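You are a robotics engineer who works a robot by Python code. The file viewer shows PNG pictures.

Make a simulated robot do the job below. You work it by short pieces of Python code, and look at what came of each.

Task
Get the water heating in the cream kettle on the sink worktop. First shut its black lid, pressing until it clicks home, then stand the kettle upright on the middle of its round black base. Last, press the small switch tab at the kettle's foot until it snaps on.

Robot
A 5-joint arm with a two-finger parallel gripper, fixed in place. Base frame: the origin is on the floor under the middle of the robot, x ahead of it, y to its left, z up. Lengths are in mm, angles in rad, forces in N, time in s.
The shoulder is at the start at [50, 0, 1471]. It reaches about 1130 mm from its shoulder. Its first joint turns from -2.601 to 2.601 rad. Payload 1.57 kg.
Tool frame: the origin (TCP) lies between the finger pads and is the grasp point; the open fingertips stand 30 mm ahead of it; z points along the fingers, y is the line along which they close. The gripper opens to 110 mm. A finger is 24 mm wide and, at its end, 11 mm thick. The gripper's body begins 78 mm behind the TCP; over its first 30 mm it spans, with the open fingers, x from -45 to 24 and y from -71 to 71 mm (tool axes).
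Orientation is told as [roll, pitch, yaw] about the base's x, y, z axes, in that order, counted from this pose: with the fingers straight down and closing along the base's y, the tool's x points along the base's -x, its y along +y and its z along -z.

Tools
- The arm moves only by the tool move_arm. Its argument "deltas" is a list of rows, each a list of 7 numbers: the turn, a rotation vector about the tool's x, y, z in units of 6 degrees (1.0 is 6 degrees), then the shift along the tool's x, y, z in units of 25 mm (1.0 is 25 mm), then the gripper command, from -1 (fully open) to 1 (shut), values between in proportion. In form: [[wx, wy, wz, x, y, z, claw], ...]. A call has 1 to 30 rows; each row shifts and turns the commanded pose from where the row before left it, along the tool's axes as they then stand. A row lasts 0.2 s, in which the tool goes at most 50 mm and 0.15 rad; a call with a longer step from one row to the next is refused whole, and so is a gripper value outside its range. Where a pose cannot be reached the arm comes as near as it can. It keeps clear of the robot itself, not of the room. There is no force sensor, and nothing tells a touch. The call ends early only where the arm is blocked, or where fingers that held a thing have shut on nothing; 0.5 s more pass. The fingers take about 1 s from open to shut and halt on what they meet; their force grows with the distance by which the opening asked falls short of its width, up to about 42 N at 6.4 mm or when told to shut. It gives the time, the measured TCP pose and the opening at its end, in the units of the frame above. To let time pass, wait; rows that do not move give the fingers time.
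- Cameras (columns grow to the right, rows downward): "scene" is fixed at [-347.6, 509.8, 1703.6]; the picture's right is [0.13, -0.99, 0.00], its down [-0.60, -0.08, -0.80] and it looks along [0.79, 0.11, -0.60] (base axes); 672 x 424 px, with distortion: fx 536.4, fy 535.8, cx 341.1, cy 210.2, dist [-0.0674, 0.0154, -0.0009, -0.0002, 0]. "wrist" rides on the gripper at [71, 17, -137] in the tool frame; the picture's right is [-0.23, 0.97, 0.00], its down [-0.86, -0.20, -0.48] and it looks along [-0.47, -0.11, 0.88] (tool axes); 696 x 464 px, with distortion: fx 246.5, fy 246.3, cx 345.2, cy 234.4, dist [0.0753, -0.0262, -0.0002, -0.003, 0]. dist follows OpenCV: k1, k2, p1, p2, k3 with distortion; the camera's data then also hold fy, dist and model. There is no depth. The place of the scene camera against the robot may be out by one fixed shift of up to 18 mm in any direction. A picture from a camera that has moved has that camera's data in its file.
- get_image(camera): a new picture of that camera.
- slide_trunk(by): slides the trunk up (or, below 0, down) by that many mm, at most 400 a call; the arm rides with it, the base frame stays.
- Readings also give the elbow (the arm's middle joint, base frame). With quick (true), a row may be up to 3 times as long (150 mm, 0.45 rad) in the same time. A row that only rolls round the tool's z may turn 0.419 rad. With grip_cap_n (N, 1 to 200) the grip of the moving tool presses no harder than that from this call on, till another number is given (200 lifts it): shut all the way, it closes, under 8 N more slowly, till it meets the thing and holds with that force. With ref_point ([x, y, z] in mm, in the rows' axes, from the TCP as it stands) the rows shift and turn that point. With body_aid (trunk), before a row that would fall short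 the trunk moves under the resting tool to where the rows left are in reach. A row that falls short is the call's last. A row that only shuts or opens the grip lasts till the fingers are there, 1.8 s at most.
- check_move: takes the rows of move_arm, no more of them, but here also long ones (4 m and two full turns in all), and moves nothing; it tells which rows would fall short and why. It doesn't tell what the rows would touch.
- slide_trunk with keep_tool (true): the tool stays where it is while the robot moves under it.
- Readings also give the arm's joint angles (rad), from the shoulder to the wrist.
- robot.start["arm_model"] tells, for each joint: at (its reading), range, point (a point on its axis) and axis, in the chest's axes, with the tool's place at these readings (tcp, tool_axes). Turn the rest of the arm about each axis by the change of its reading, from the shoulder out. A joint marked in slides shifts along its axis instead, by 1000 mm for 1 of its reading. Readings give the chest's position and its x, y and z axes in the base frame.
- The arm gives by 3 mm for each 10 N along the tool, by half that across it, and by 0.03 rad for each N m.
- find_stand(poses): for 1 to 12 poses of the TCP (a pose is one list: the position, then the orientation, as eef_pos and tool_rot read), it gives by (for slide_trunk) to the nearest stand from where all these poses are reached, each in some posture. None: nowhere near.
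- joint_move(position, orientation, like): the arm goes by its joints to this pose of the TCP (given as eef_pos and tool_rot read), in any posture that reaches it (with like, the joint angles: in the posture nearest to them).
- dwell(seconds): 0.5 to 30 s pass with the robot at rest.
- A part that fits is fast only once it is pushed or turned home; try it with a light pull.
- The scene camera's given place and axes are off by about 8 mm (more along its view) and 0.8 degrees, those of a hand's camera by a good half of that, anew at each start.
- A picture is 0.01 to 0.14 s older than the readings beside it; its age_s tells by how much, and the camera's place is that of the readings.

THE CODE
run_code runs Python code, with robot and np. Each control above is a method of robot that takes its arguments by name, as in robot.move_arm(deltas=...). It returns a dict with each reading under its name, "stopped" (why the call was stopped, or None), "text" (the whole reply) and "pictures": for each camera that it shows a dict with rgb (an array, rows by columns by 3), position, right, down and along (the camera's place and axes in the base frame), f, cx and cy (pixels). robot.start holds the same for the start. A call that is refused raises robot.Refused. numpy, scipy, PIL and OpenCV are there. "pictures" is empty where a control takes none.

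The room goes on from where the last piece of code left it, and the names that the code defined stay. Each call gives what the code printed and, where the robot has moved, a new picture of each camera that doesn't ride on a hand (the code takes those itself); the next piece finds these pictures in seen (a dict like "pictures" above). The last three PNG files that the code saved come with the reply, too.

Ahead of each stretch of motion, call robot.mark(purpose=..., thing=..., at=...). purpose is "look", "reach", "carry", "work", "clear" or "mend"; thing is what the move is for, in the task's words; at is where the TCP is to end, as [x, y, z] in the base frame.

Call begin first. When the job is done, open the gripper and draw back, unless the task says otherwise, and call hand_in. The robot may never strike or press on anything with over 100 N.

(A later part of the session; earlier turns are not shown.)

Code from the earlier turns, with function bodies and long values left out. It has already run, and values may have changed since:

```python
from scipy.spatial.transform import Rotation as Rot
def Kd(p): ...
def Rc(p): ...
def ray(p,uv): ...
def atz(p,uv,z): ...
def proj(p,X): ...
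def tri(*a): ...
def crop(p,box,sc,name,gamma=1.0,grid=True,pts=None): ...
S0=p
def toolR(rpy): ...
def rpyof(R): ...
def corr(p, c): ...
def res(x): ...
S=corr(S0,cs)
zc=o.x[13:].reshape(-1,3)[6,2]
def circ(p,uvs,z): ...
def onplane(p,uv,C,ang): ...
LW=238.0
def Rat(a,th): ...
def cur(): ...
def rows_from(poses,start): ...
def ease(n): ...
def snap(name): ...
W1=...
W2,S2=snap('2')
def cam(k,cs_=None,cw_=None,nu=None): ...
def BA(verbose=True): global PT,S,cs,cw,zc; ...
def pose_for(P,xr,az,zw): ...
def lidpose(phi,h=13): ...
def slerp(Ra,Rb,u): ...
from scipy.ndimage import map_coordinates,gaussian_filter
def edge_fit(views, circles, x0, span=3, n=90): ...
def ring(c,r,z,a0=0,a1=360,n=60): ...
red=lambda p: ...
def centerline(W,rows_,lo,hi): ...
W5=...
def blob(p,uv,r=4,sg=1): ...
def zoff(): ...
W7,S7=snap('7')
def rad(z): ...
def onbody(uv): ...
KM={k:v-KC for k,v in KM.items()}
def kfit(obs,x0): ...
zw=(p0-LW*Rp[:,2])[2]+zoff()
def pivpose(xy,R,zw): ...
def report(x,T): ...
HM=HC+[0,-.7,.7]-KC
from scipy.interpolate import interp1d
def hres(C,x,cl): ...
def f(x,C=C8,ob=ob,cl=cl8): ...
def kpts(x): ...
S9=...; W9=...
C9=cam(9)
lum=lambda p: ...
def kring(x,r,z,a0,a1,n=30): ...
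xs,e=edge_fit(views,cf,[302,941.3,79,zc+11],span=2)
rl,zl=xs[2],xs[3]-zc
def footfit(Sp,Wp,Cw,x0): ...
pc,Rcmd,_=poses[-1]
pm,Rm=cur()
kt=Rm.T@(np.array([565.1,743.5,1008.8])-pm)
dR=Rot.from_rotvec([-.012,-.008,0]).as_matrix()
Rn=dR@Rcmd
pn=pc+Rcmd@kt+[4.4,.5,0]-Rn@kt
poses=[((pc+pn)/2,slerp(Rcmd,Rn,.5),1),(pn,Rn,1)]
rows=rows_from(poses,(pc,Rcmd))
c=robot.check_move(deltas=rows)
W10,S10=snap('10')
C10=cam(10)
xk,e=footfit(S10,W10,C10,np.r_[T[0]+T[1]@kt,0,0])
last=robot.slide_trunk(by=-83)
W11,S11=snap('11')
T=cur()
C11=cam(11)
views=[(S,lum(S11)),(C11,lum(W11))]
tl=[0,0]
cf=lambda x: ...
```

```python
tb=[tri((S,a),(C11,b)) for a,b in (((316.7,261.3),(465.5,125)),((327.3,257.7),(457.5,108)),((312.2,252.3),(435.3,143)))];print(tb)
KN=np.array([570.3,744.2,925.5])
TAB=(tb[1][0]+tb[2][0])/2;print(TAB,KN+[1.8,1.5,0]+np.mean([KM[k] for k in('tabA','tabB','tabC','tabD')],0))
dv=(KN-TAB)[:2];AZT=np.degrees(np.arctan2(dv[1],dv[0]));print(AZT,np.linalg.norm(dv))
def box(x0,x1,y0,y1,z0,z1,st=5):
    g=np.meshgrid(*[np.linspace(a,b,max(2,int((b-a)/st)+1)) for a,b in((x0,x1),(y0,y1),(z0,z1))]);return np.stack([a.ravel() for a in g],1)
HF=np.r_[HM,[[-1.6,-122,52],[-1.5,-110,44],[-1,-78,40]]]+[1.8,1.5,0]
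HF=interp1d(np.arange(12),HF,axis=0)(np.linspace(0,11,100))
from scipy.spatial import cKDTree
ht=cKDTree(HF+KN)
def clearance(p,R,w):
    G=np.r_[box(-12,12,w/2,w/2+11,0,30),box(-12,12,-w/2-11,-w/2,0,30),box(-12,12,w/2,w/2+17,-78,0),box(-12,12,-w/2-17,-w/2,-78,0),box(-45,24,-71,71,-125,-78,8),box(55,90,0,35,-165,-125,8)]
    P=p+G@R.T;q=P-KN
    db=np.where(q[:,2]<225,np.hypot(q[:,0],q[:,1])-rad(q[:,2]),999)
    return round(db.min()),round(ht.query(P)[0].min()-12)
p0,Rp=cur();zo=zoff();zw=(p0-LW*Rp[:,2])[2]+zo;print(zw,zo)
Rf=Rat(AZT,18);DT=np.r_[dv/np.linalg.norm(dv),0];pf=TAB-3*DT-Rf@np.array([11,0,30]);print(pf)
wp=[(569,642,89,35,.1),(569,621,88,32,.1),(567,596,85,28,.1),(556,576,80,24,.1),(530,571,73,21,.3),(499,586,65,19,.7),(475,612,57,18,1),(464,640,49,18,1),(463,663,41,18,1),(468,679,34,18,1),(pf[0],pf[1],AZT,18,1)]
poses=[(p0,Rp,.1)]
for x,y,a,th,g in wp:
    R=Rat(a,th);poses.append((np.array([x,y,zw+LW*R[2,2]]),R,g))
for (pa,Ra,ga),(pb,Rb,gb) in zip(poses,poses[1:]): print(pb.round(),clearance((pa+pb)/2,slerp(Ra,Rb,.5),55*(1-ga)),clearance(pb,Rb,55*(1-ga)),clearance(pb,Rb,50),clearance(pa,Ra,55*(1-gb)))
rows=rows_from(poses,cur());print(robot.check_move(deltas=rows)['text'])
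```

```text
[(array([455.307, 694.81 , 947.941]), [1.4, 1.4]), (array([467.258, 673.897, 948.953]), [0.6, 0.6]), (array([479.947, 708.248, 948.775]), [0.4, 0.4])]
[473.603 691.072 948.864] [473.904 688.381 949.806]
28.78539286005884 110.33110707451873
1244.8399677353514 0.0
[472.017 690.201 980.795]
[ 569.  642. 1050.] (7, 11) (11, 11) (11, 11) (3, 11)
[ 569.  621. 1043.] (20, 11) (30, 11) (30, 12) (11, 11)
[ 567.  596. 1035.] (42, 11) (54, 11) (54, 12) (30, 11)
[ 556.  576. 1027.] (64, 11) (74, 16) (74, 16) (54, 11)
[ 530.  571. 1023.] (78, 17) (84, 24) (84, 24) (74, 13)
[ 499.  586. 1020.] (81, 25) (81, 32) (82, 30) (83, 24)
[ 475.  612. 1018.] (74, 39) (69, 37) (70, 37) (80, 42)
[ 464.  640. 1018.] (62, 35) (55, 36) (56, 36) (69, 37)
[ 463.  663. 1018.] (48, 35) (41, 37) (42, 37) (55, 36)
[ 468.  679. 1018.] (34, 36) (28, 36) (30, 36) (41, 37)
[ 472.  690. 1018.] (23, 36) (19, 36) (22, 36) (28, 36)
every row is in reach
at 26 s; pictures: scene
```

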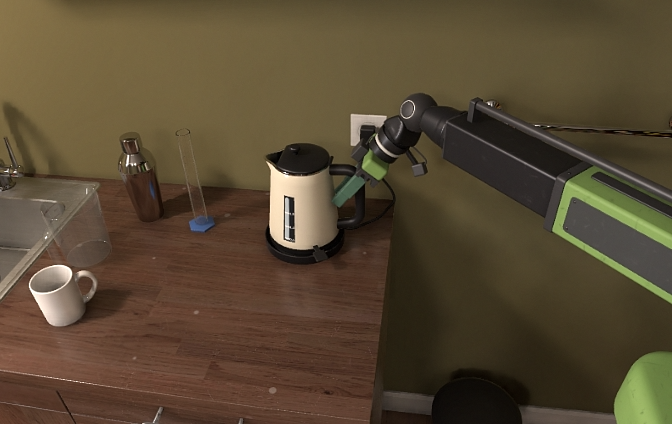

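```python
robot.mark(purpose='clear',thing="cream kettle's handle",at=p0.round().tolist())
last=robot.move_arm(deltas=rows[:1]);print(last['text'])
if last['width']>44 and not last['stopped']:
    robot.mark(purpose='reach',thing="switch tab at the kettle's foot",at=poses[-1][0].round().tolist())
    rows=rows_from(poses[1:],(p0,Rp))
    last=robot.move_arm(deltas=rows);print(last['text']);print(poses[-1][0],rpyof(poses[-1][1]))
W12,S12=snap('12');C12=cam(12)
crop(W12,(0,0,696,464),2,'a.png',0.6)
crop(S12,(240,120,420,280),6,'b.png',0.55)
crop(W12,(290,120,400,230),9,'c.png',0.6)
```

```text
t: 27.8
eef_pos: [570.5, 651.7, 1054.2]
tool_rot: [0.011, -0.619, 1.558]
width: 49.9
joint angles: [-0.778, 0.0, 0.0, 0.211, 0.473, -1.154, -0.887]
elbow: [498.7, 443.3, 1246.7]
joints allow a turn about the tool's z of: [3.84, -2.094]
trunk travel left (down, up): [-742.0, 228.0]
chest position: [-0.0, 0.0, 1247.7]
chest axes: [[1.0, 0.0, 0.0001], [0.0, 1.0, 0.0], [-0.0001, 0.0, 1.0]]
t: 30.5
eef_pos: [470.1, 680.6, 1018.9]
tool_rot: [-0.013, -0.301, 0.6]
width: 0.2
joint angles: [-1.061, 0.0, 0.0, 0.216, -0.148, -1.307, 0.483]
elbow: [359.6, 556.0, 1248.1]
out of reach, approached as far as the arm can: row 11 (row 11: the arm can't take that pose from this posture; short by 12.0 mm and 0.087 rad)
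joints allow a turn about the tool's z of: [2.443, -3.491]
trunk travel left (down, up): [-742.0, 228.0]
chest position: [-0.1, 0.1, 1247.6]
chest axes: [[1.0, 0.0, 0.0002], [0.0, 1.0, -0.0001], [-0.0002, 0.0001, 1.0]]
[ 472.017  690.201 1018.489] [ 0.    -0.314  0.502]
at 30 s; pictures: scene, a.png, b.png, c.png
```

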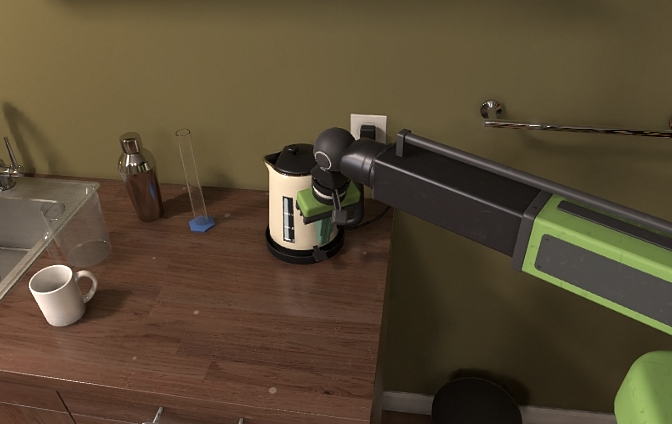

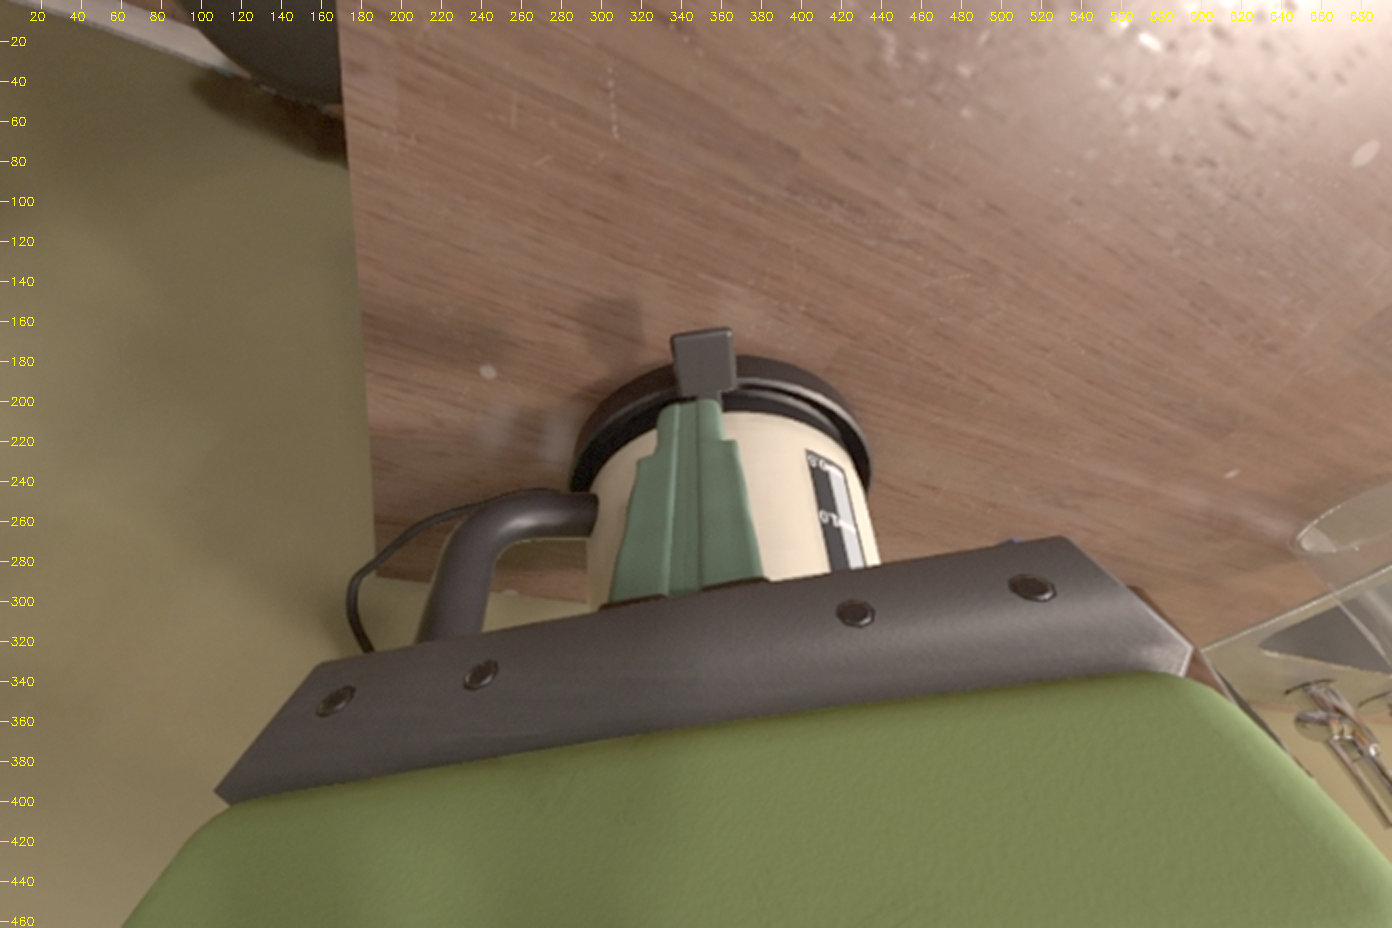

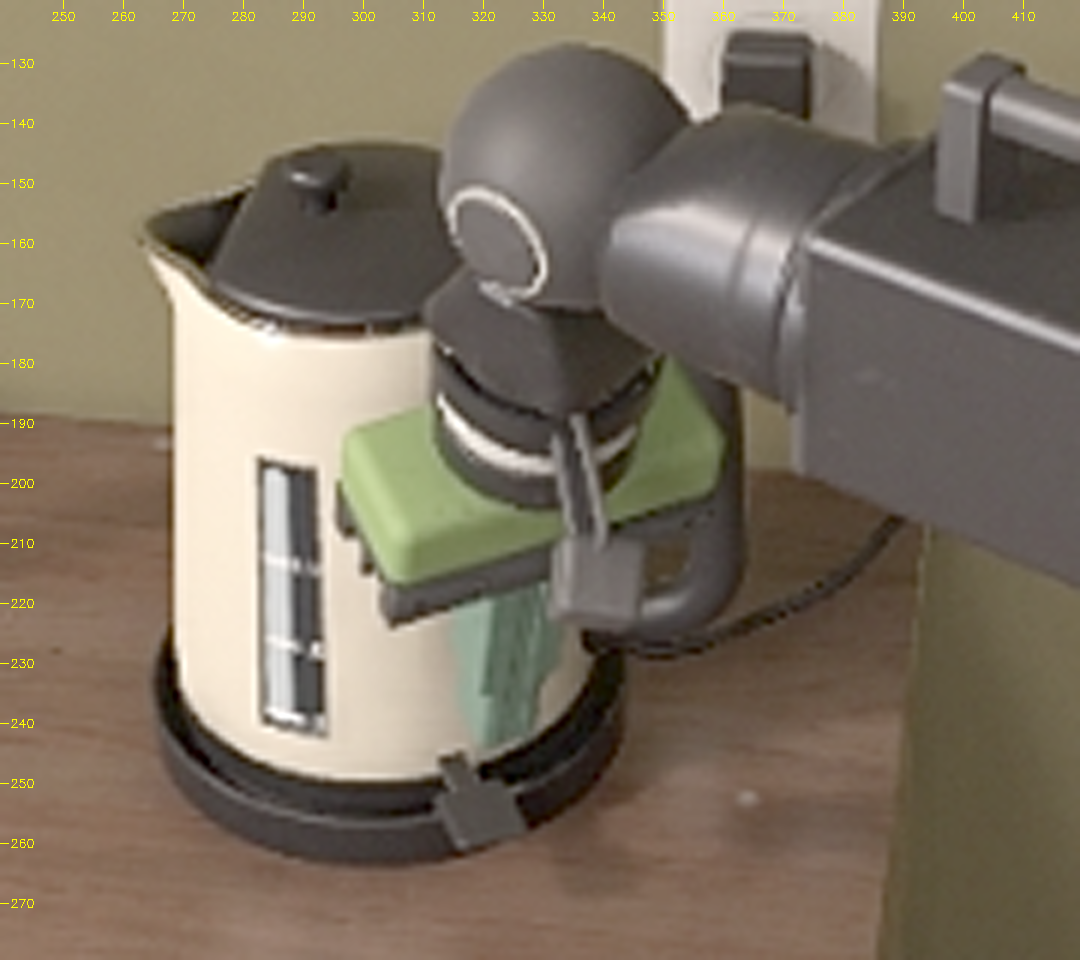

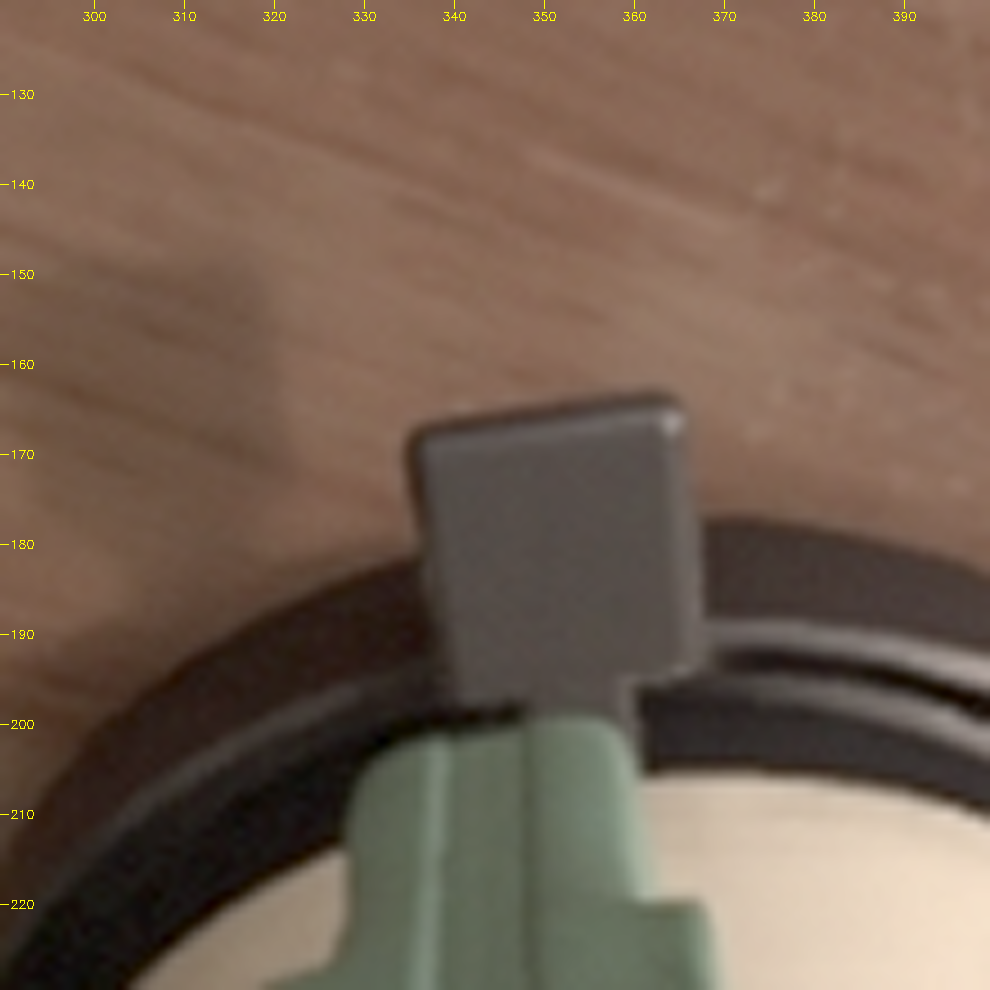

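```python
tb=[tri((S,a),(C12,b)) for a,b in (((316.7,261.3),(365.3,165)),((327,257.7),(336,168.5)),((312.2,252.3),(367.5,194)))];print(tb)
tc=np.array([atz(C12,uv,949.3) for uv in ((365.3,165),(336,168.5),(367.5,194),(340,198))]);print(tc,tc.mean(0))
p0,Rp=cur();print('tip edge',p0+Rp@[11,0,30],'zoff',zoff())
crop(W12,(270,120,450,280),6,'c.png',0.6,pts=proj(C12,np.r_[[p0+Rp@[11,0,30]-[0,0,k] for k in (0,10,20,30,37)],ring(KN,rl,925.3+zl,n=72),ring((569.5,743.8),89.5,930.8,n=72)]))
```

```text
[(array([455.264, 694.838, 947.296]), [1.1, 1.1]), (array([464.678, 673.972, 950.831]), [0.4, 0.4]), (array([478.362, 708.069, 950.252]), [0.6, 0.6])]
[[454.698 695.288 949.3  ]
 [465.574 674.687 949.3  ]
 [479.323 709.088 949.3  ]
 [491.468 688.025 949.3  ]] [472.766 691.772 949.3  ]
tip edge [468.99  679.368 986.99 ] zoff 0.0
at 30 s; pictures: scene, c.png
```

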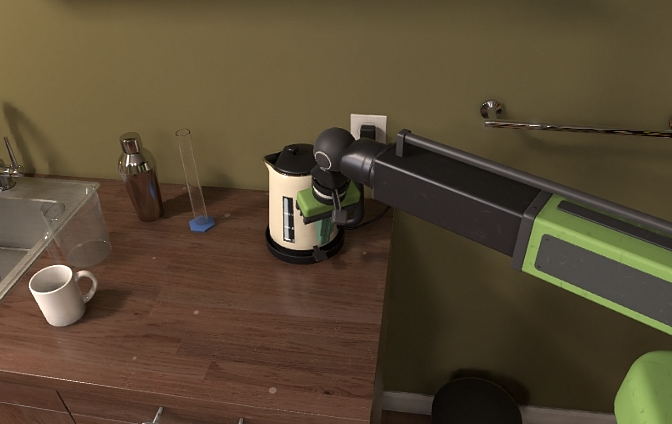

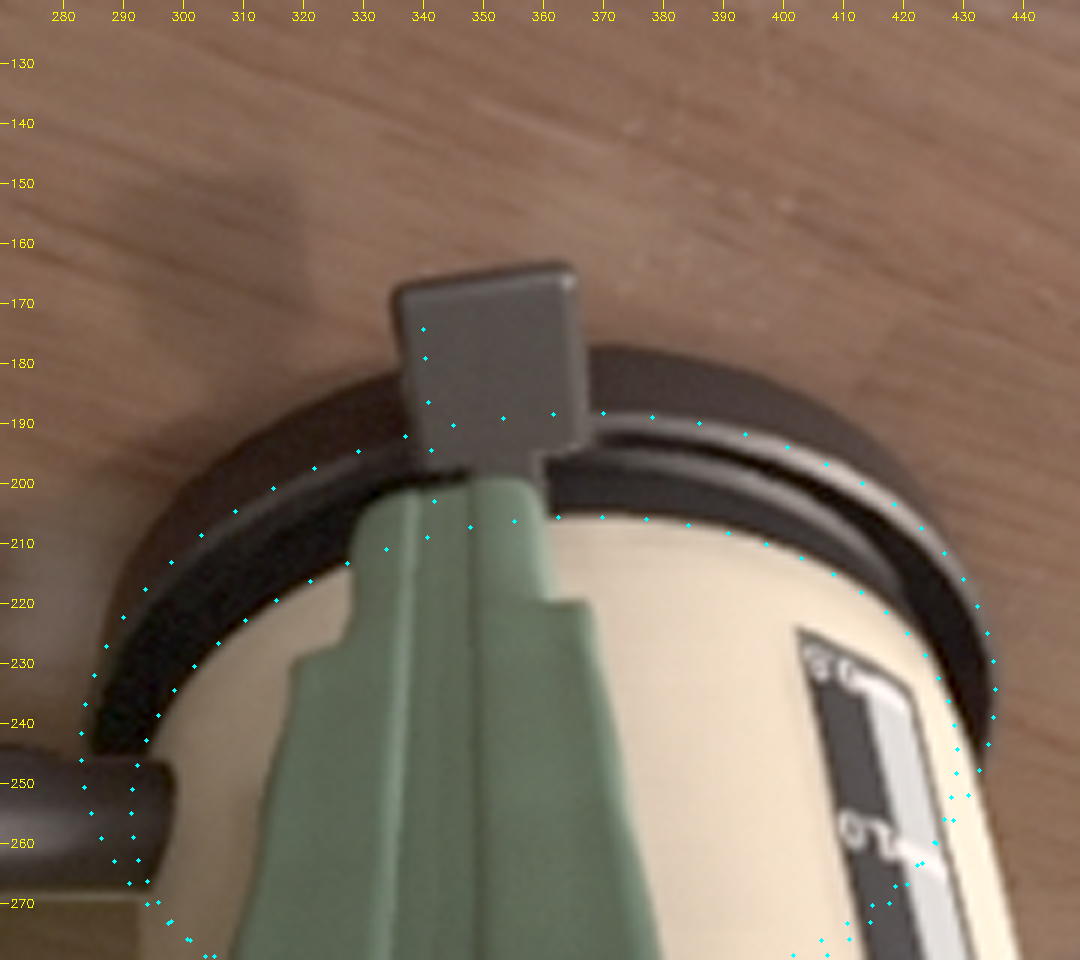

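```python
Rn=Rot.from_euler('z',-4,degrees=True).as_matrix()@Rp
pn=np.array([469.7,690,0])-Rn@[11,0,30];pn[2]=p0[2]
poses=[((p0+pn)/2,slerp(Rp,Rn,.5),1),(pn,Rn,1)]
rows=rows_from(poses,cur());c=robot.check_move(deltas=rows);print(c['text'])
if 'would fall short' not in c['text']:
    last=robot.move_arm(deltas=rows);print(last['text'])
    W13,S13=snap('13')
    p0,Rp=cur();te=p0+Rp@[11,0,30];print(te)
    if np.linalg.norm(te[:2]-[469.7,690])<3.5:
        robot.mark(purpose='work',thing="switch tab at the kettle's foot",at=(p0-[0,0,44]).round().tolist())
        last=robot.slide_trunk(by=-44);print(last['text'])
        p0,Rp=cur();print(p0+Rp@[11,0,30])
        W14,S14=snap('14')
        crop(W14,(240,130,480,300),5,'a.png',0.6)
        crop(S14,(255,180,365,280),10,'b.png',0.55)
        crop(S13,(255,180,365,280),10,'c.png',0.55)
```

```text
every row is in reach
t: 31.5
eef_pos: [470.2, 690.7, 1019.3]
tool_rot: [-0.013, -0.298, 0.529]
width: 0.2
joint angles: [-1.072, 0.0, 0.0, 0.229, -0.169, -1.323, 0.564]
elbow: [359.9, 571.7, 1247.3]
joints allow a turn about the tool's z of: [2.443, -3.491]
trunk travel left (down, up): [-742.0, 228.0]
chest position: [-0.1, 0.0, 1247.6]
chest axes: [[1.0, 0.0, 0.0001], [0.0, 1.0, 0.0], [-0.0001, 0.0, 1.0]]
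[468.923 689.502 987.395]
t: 32.5
eef_pos: [470.3, 691.5, 973.1]
tool_rot: [-0.013, -0.3, 0.529]
width: 0.2
joint angles: [-1.073, 0.0, 0.0, 0.229, -0.169, -1.321, 0.565]
elbow: [359.3, 572.0, 1202.0]
trunk travel left (down, up): [-698.0, 272.0]
chest position: [0.1, 1.0, 1201.8]
chest axes: [[1.0, 0.0, 0.0001], [0.0, 1.0, -0.0002], [-0.0001, 0.0002, 1.0]]
[469.078 690.334 941.192]
at 32 s; pictures: scene, a.png, b.png, c.png
```

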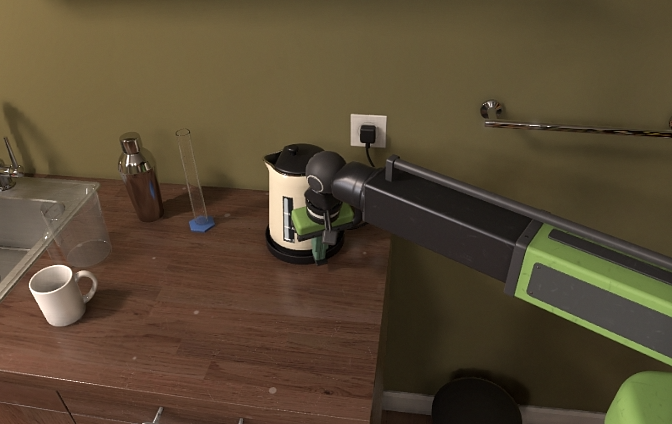

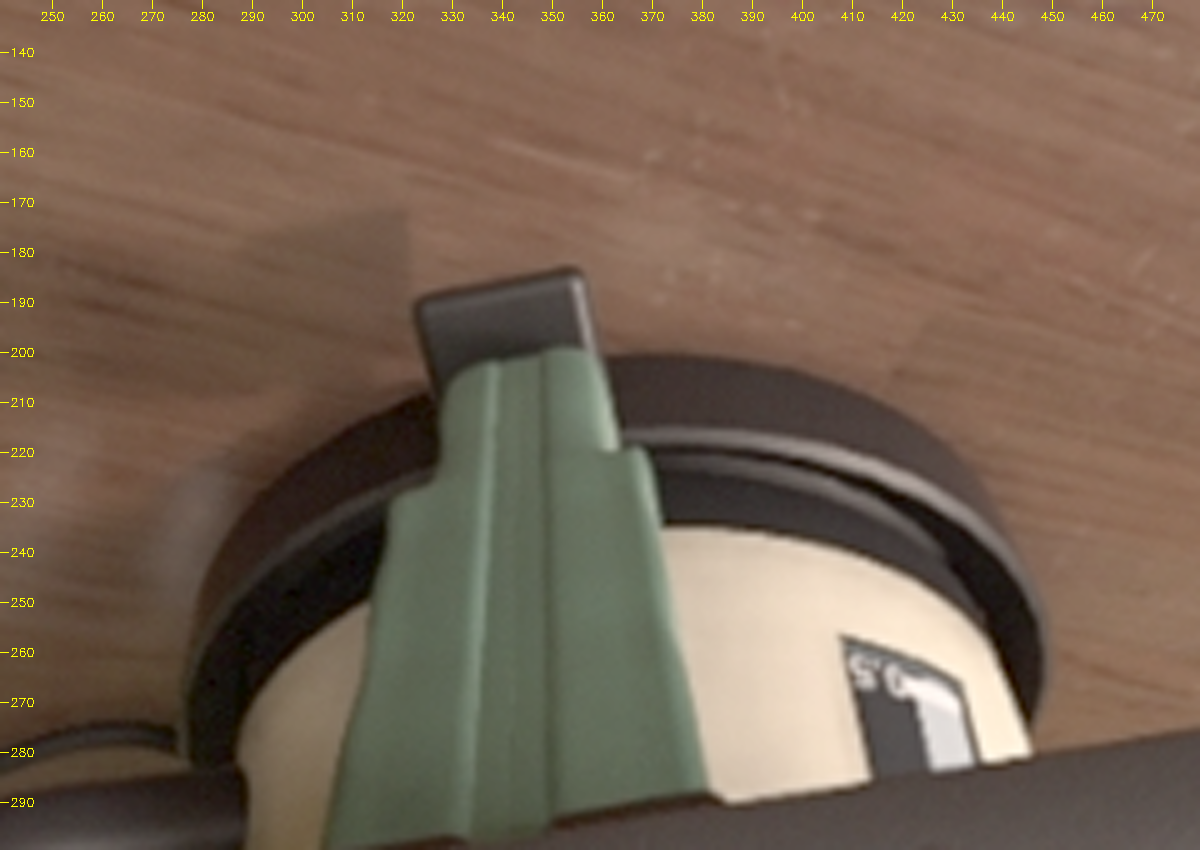

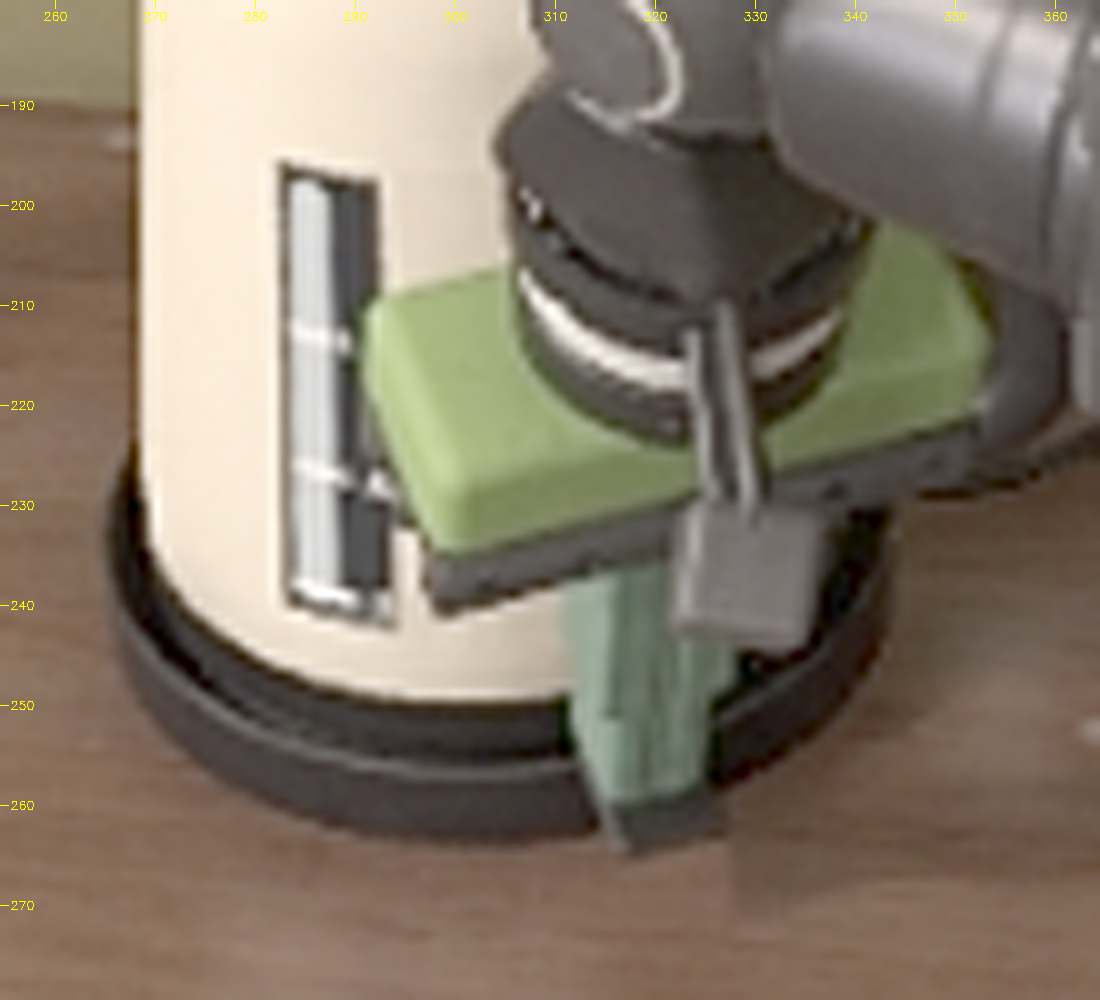

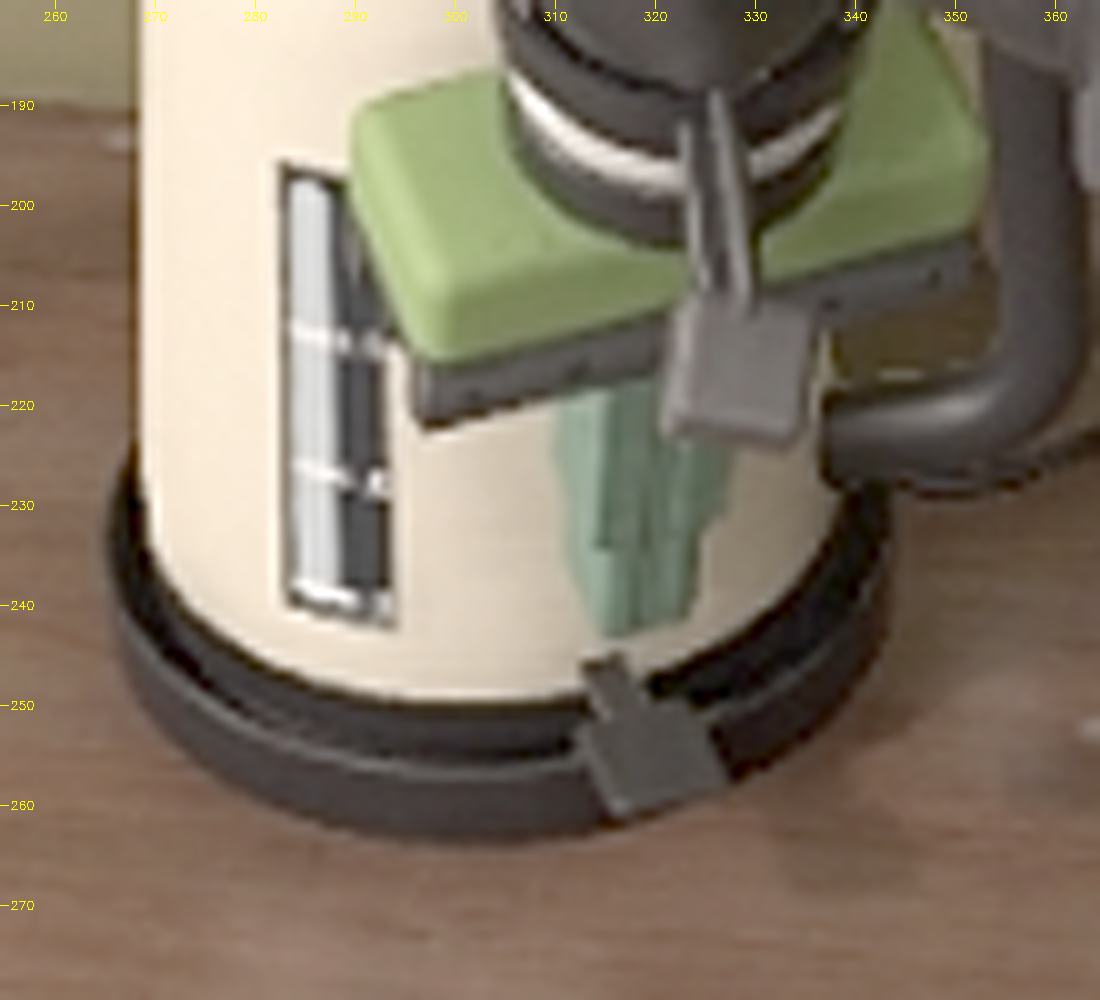

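```python
C13,C14=cam(13),cam(14)
crop(W13,(290,130,400,230),9,'a.png',0.6)
crop(W14,(290,130,400,230),9,'b.png',0.6)
im=np.concatenate([S13['rgb'][238:273,302:337],S14['rgb'][238:273,302:337]],1)
crop({'rgb':im},(0,0,70,35),20,'c.png',0.55)
print([tri((S,a),(C14,b)) for a,b in (((317.2,265),(356,184.5)),((327.3,261.7),(323.5,191)))])
print(tri((S,(320,259.7)),(C14,(343,200.7))))
```

```text
[(array([452.134, 693.295, 939.71 ]), [0.8, 0.8]), (array([461.961, 673.52 , 942.037]), [0.7, 0.7])]
(array([465.894, 689.069, 942.236]), [0.1, 0.1])
at 32 s; pictures: a.png, b.png, c.png
```

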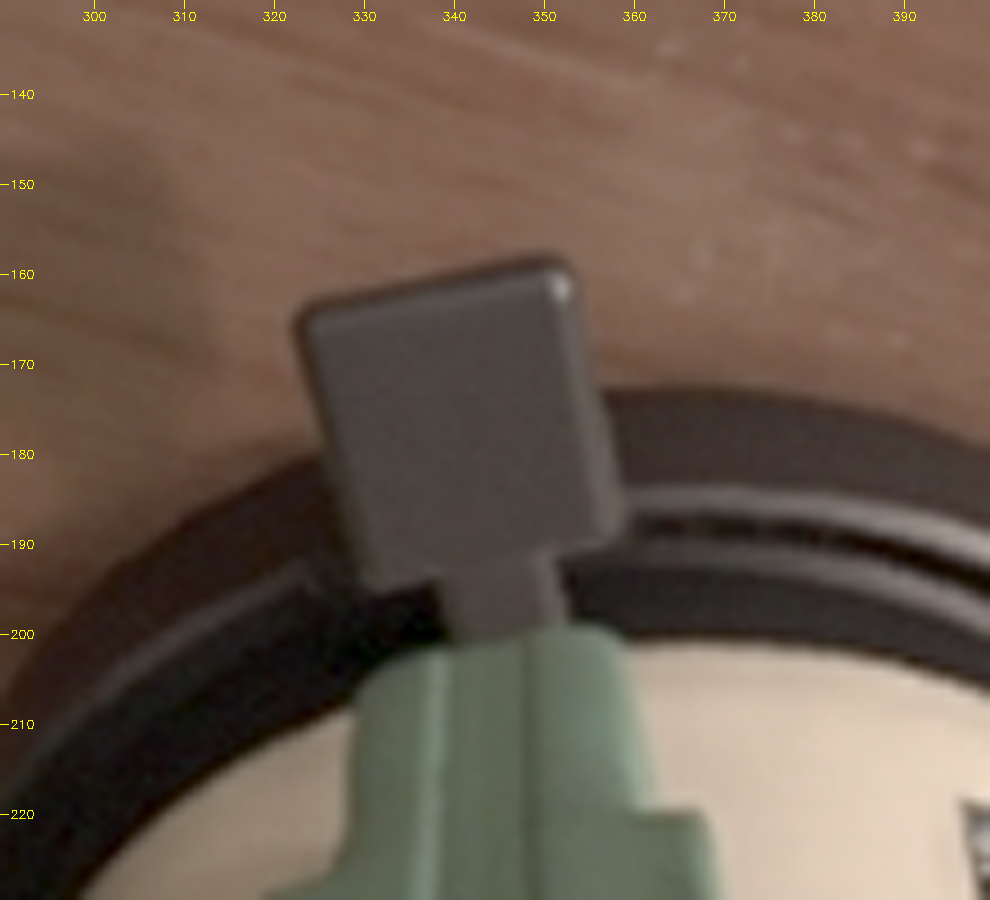

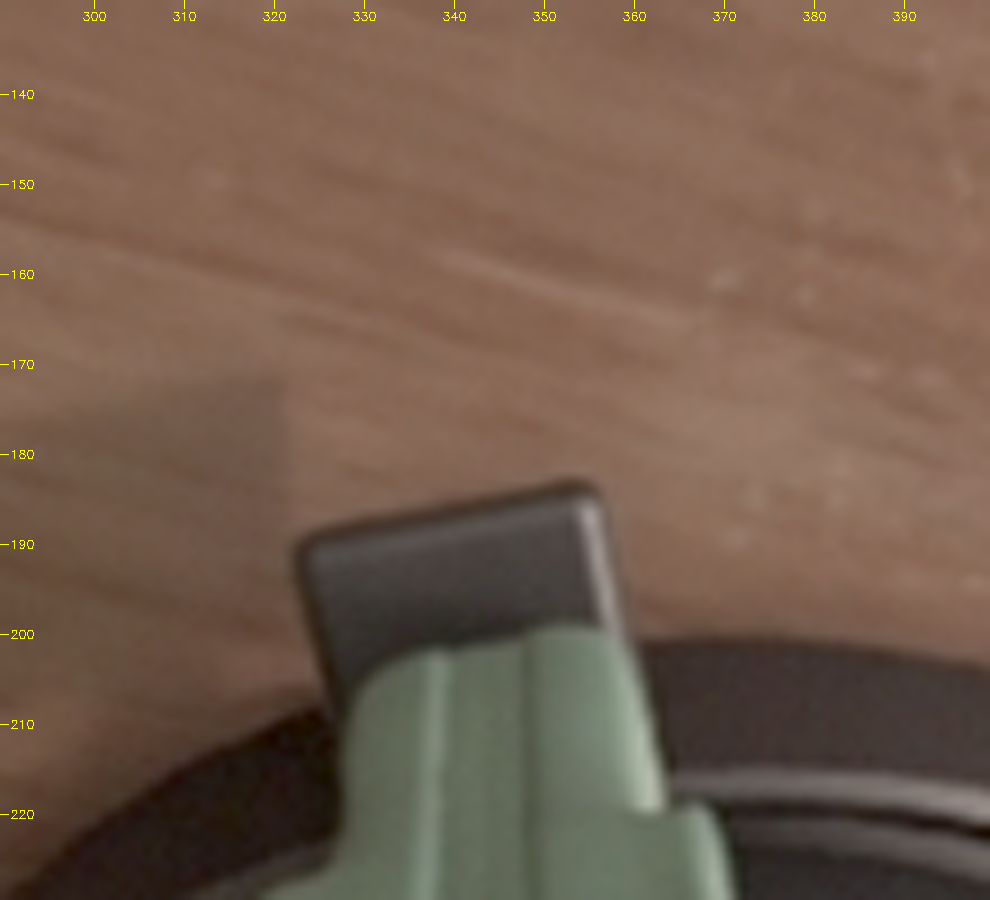

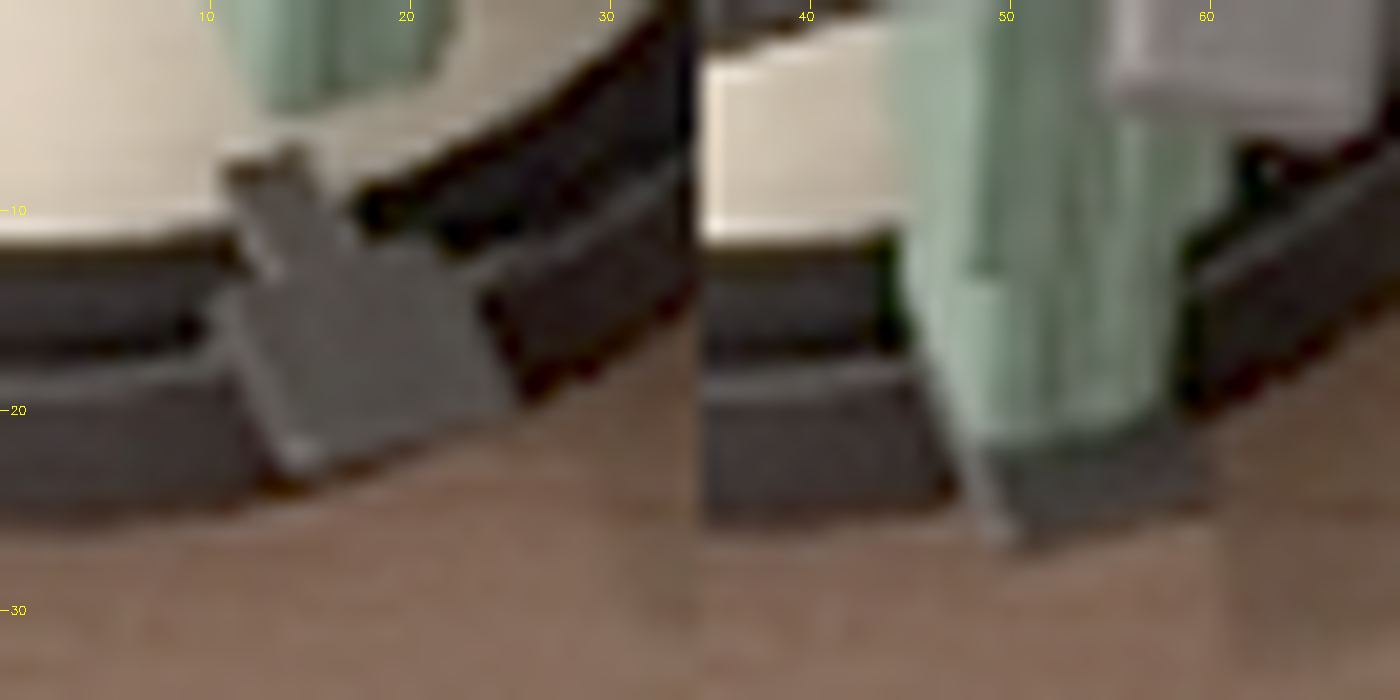

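```python
robot.mark(purpose='work',thing="switch tab at the kettle's foot",at=(p0-[0,0,3]).round().tolist())
last=robot.slide_trunk(by=-3);print(last['text'])
p0,Rp=cur();print(p0+Rp@[11,0,30])
W15,S15=snap('15');C15=cam(15)
crop(W15,(240,130,480,300),5,'a.png',0.6)
crop(W15,(290,130,400,230),9,'b.png',0.6)
d=np.abs(S15['rgb'].astype(int)-S14['rgb'].astype(int))
im=np.concatenate([S15['rgb'][130:280,250:370],np.clip(d*4,0,255).astype(np.uint8)[130:280,250:370]],1)
crop({'rgb':im},(0,0,240,150),6,'c.png',0.6)
```

```text
t: 33.1
eef_pos: [469.4, 689.7, 972.4]
tool_rot: [-0.013, -0.3, 0.529]
width: 0.2
joint angles: [-1.073, 0.0, 0.0, 0.229, -0.169, -1.321, 0.565]
elbow: [361.5, 569.5, 1198.9]
trunk travel left (down, up): [-695.0, 275.0]
chest position: [0.3, -0.8, 1198.8]
chest axes: [[1.0, 0.0, 0.0003], [0.0, 1.0, 0.0002], [-0.0003, -0.0002, 1.0]]
[468.178 688.534 940.492]
at 33 s; pictures: scene, a.png, b.png, c.png
```

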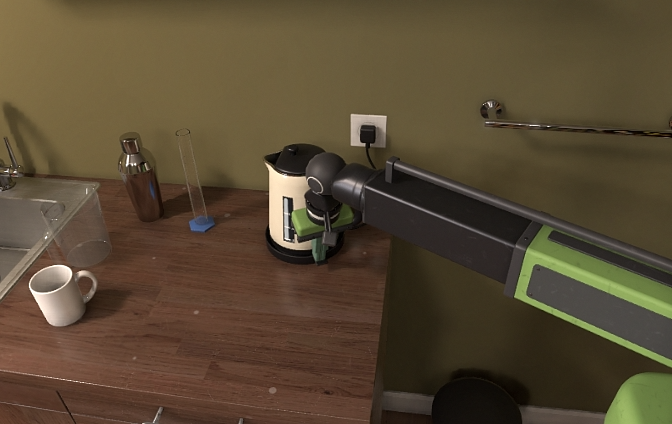

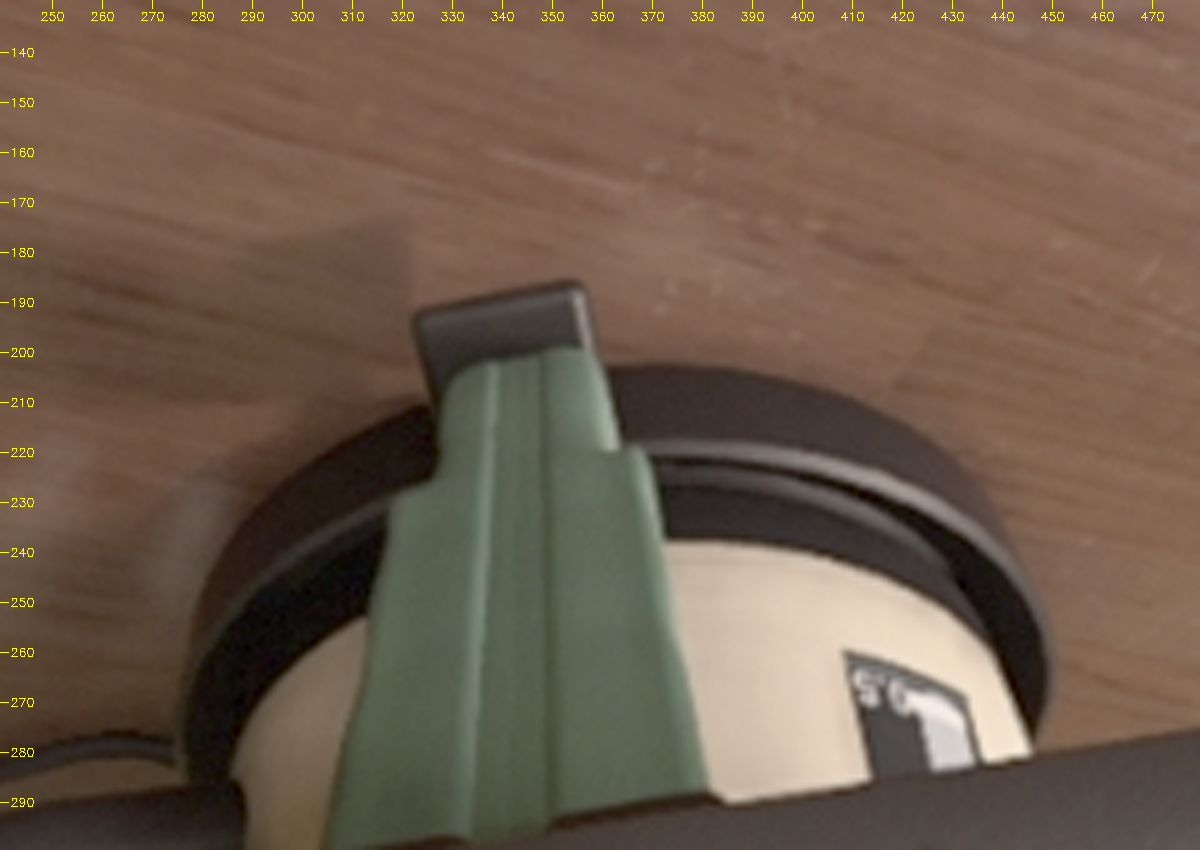

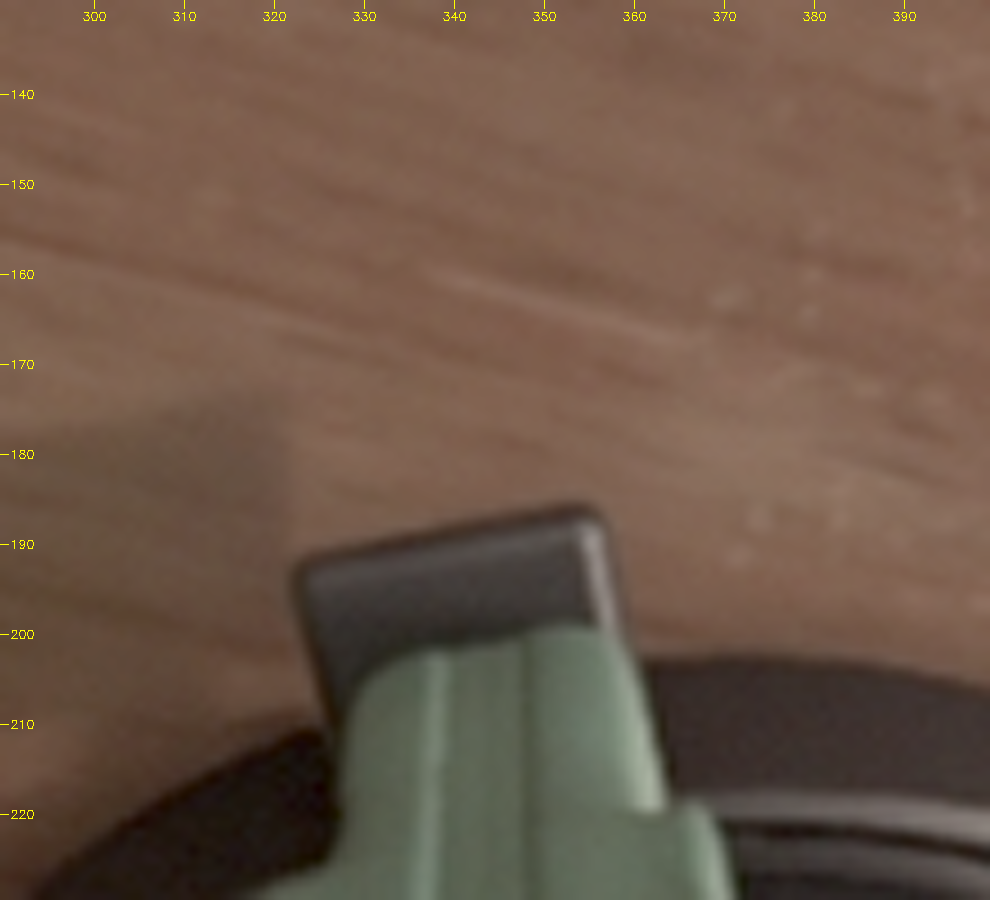

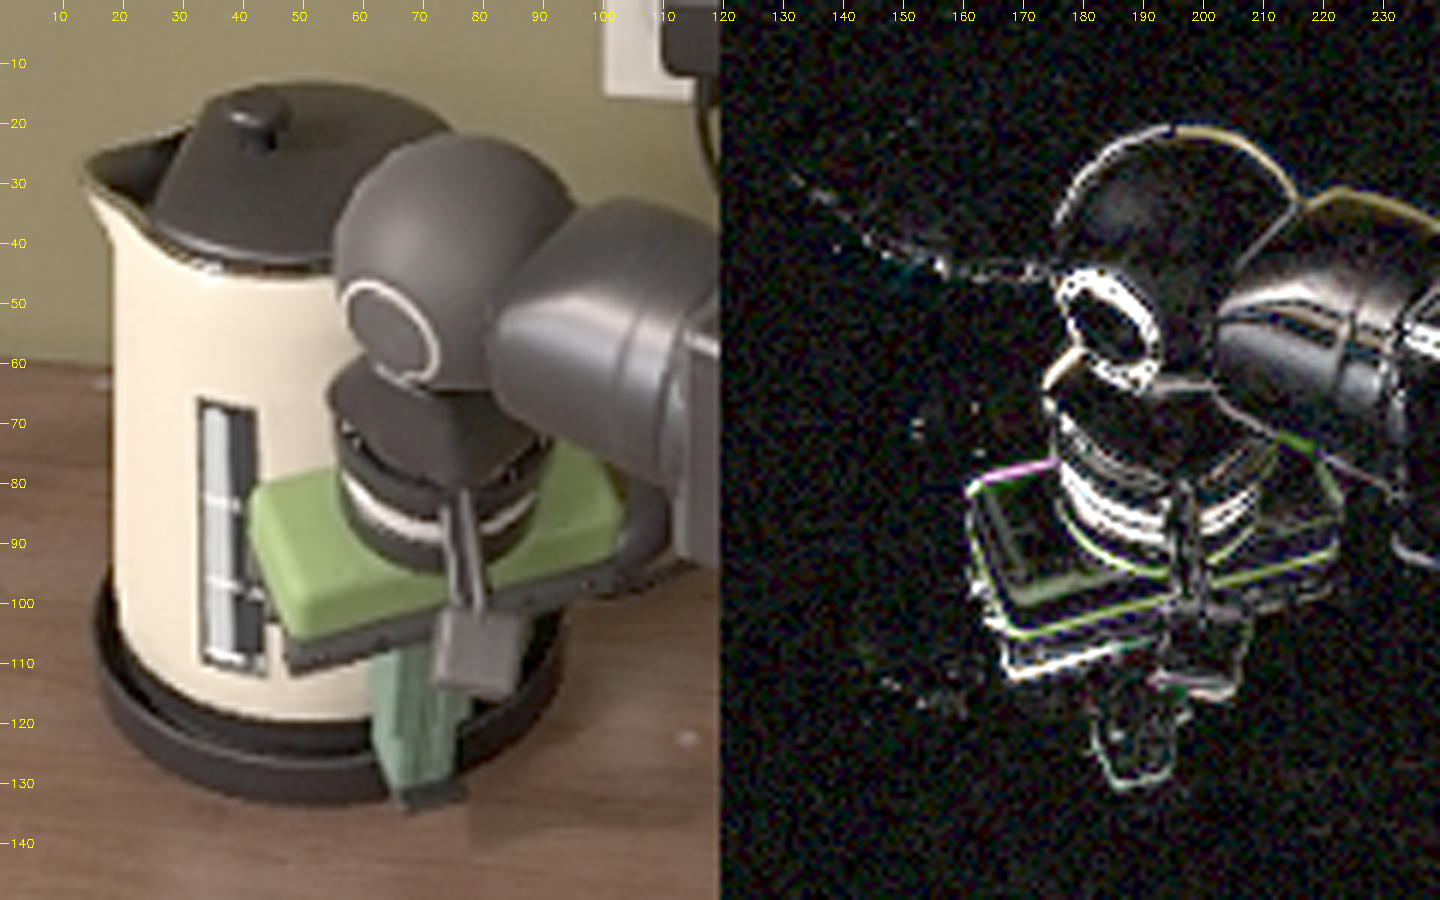

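```python
p0,Rp=cur();zo=zoff();zw=(p0-LW*Rp[:,2])[2]+zo;print(zo)
poses=[]
for back,dth,g in ((1,4,1),(6,9,1),(22,14,.6),(48,18,0),(76,21,-.6),(98,23,-1),(110,24,-1)):
    R=Rp@Rot.from_euler('y',-dth,degrees=True).as_matrix();pp=p0-back*DT;pp[2]=zw+LW*R[2,2];poses.append((pp,R,g))
    print(pp.round(),(pp+R@[11,0,30]).round(),clearance(pp,R,55*(1-g)))
rows=rows_from(poses,cur());c=robot.check_move(deltas=rows);print(c['text'])
if 'would fall short' not in c['text'] and poses[-1][0][2]>p0[2]+30:
    robot.mark(purpose='clear',thing="switch tab at the kettle's foot",at=poses[-1][0].round().tolist())
    last=robot.move_arm(deltas=rows);print(last['text'])
    W16,S16=snap('16');C16=cam(16)
    crop(W16,(0,0,696,464),2,'a.png',0.6)
    crop(S16,(240,120,420,290),6,'b.png',0.55)
    im=np.concatenate([q['rgb'][238:273,302:337] for q in (S13,S15,S16)],1)
    crop({'rgb':im},(0,0,105,35),14,'c.png',0.55)
```

```text
0.0
[469. 689. 978.] [469. 689. 946.] (17, 44)
[464. 687. 986.] [467. 688. 954.] (21, 54)
[450. 679. 996.] [456. 682. 965.] (37, 75)
[ 427.  667. 1005.] [435. 670. 974.] (64, 90)
[ 403.  653. 1013.] [412. 658. 982.] (95, 104)
[ 384.  643. 1018.] [393. 648. 988.] (119, 118)
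[ 373.  637. 1021.] [383. 642. 991.] (131, 130)
every row is in reach
t: 35.0
eef_pos: [374.3, 635.7, 1021.6]
tool_rot: [-0.012, -0.719, 0.532]
width: 110.1
joint angles: [-1.248, 0.0, 0.0, 0.07, -0.531, -1.059, 0.862]
elbow: [205.5, 462.6, 1200.0]
joints allow a turn about the tool's z of: [2.094, -3.84]
trunk travel left (down, up): [-695.0, 275.0]
chest position: [0.5, 0.4, 1200.4]
chest axes: [[1.0, 0.0, 0.0003], [0.0, 1.0, 0.0], [-0.0003, 0.0, 1.0]]
at 35 s; pictures: scene, a.png, b.png, c.png
```

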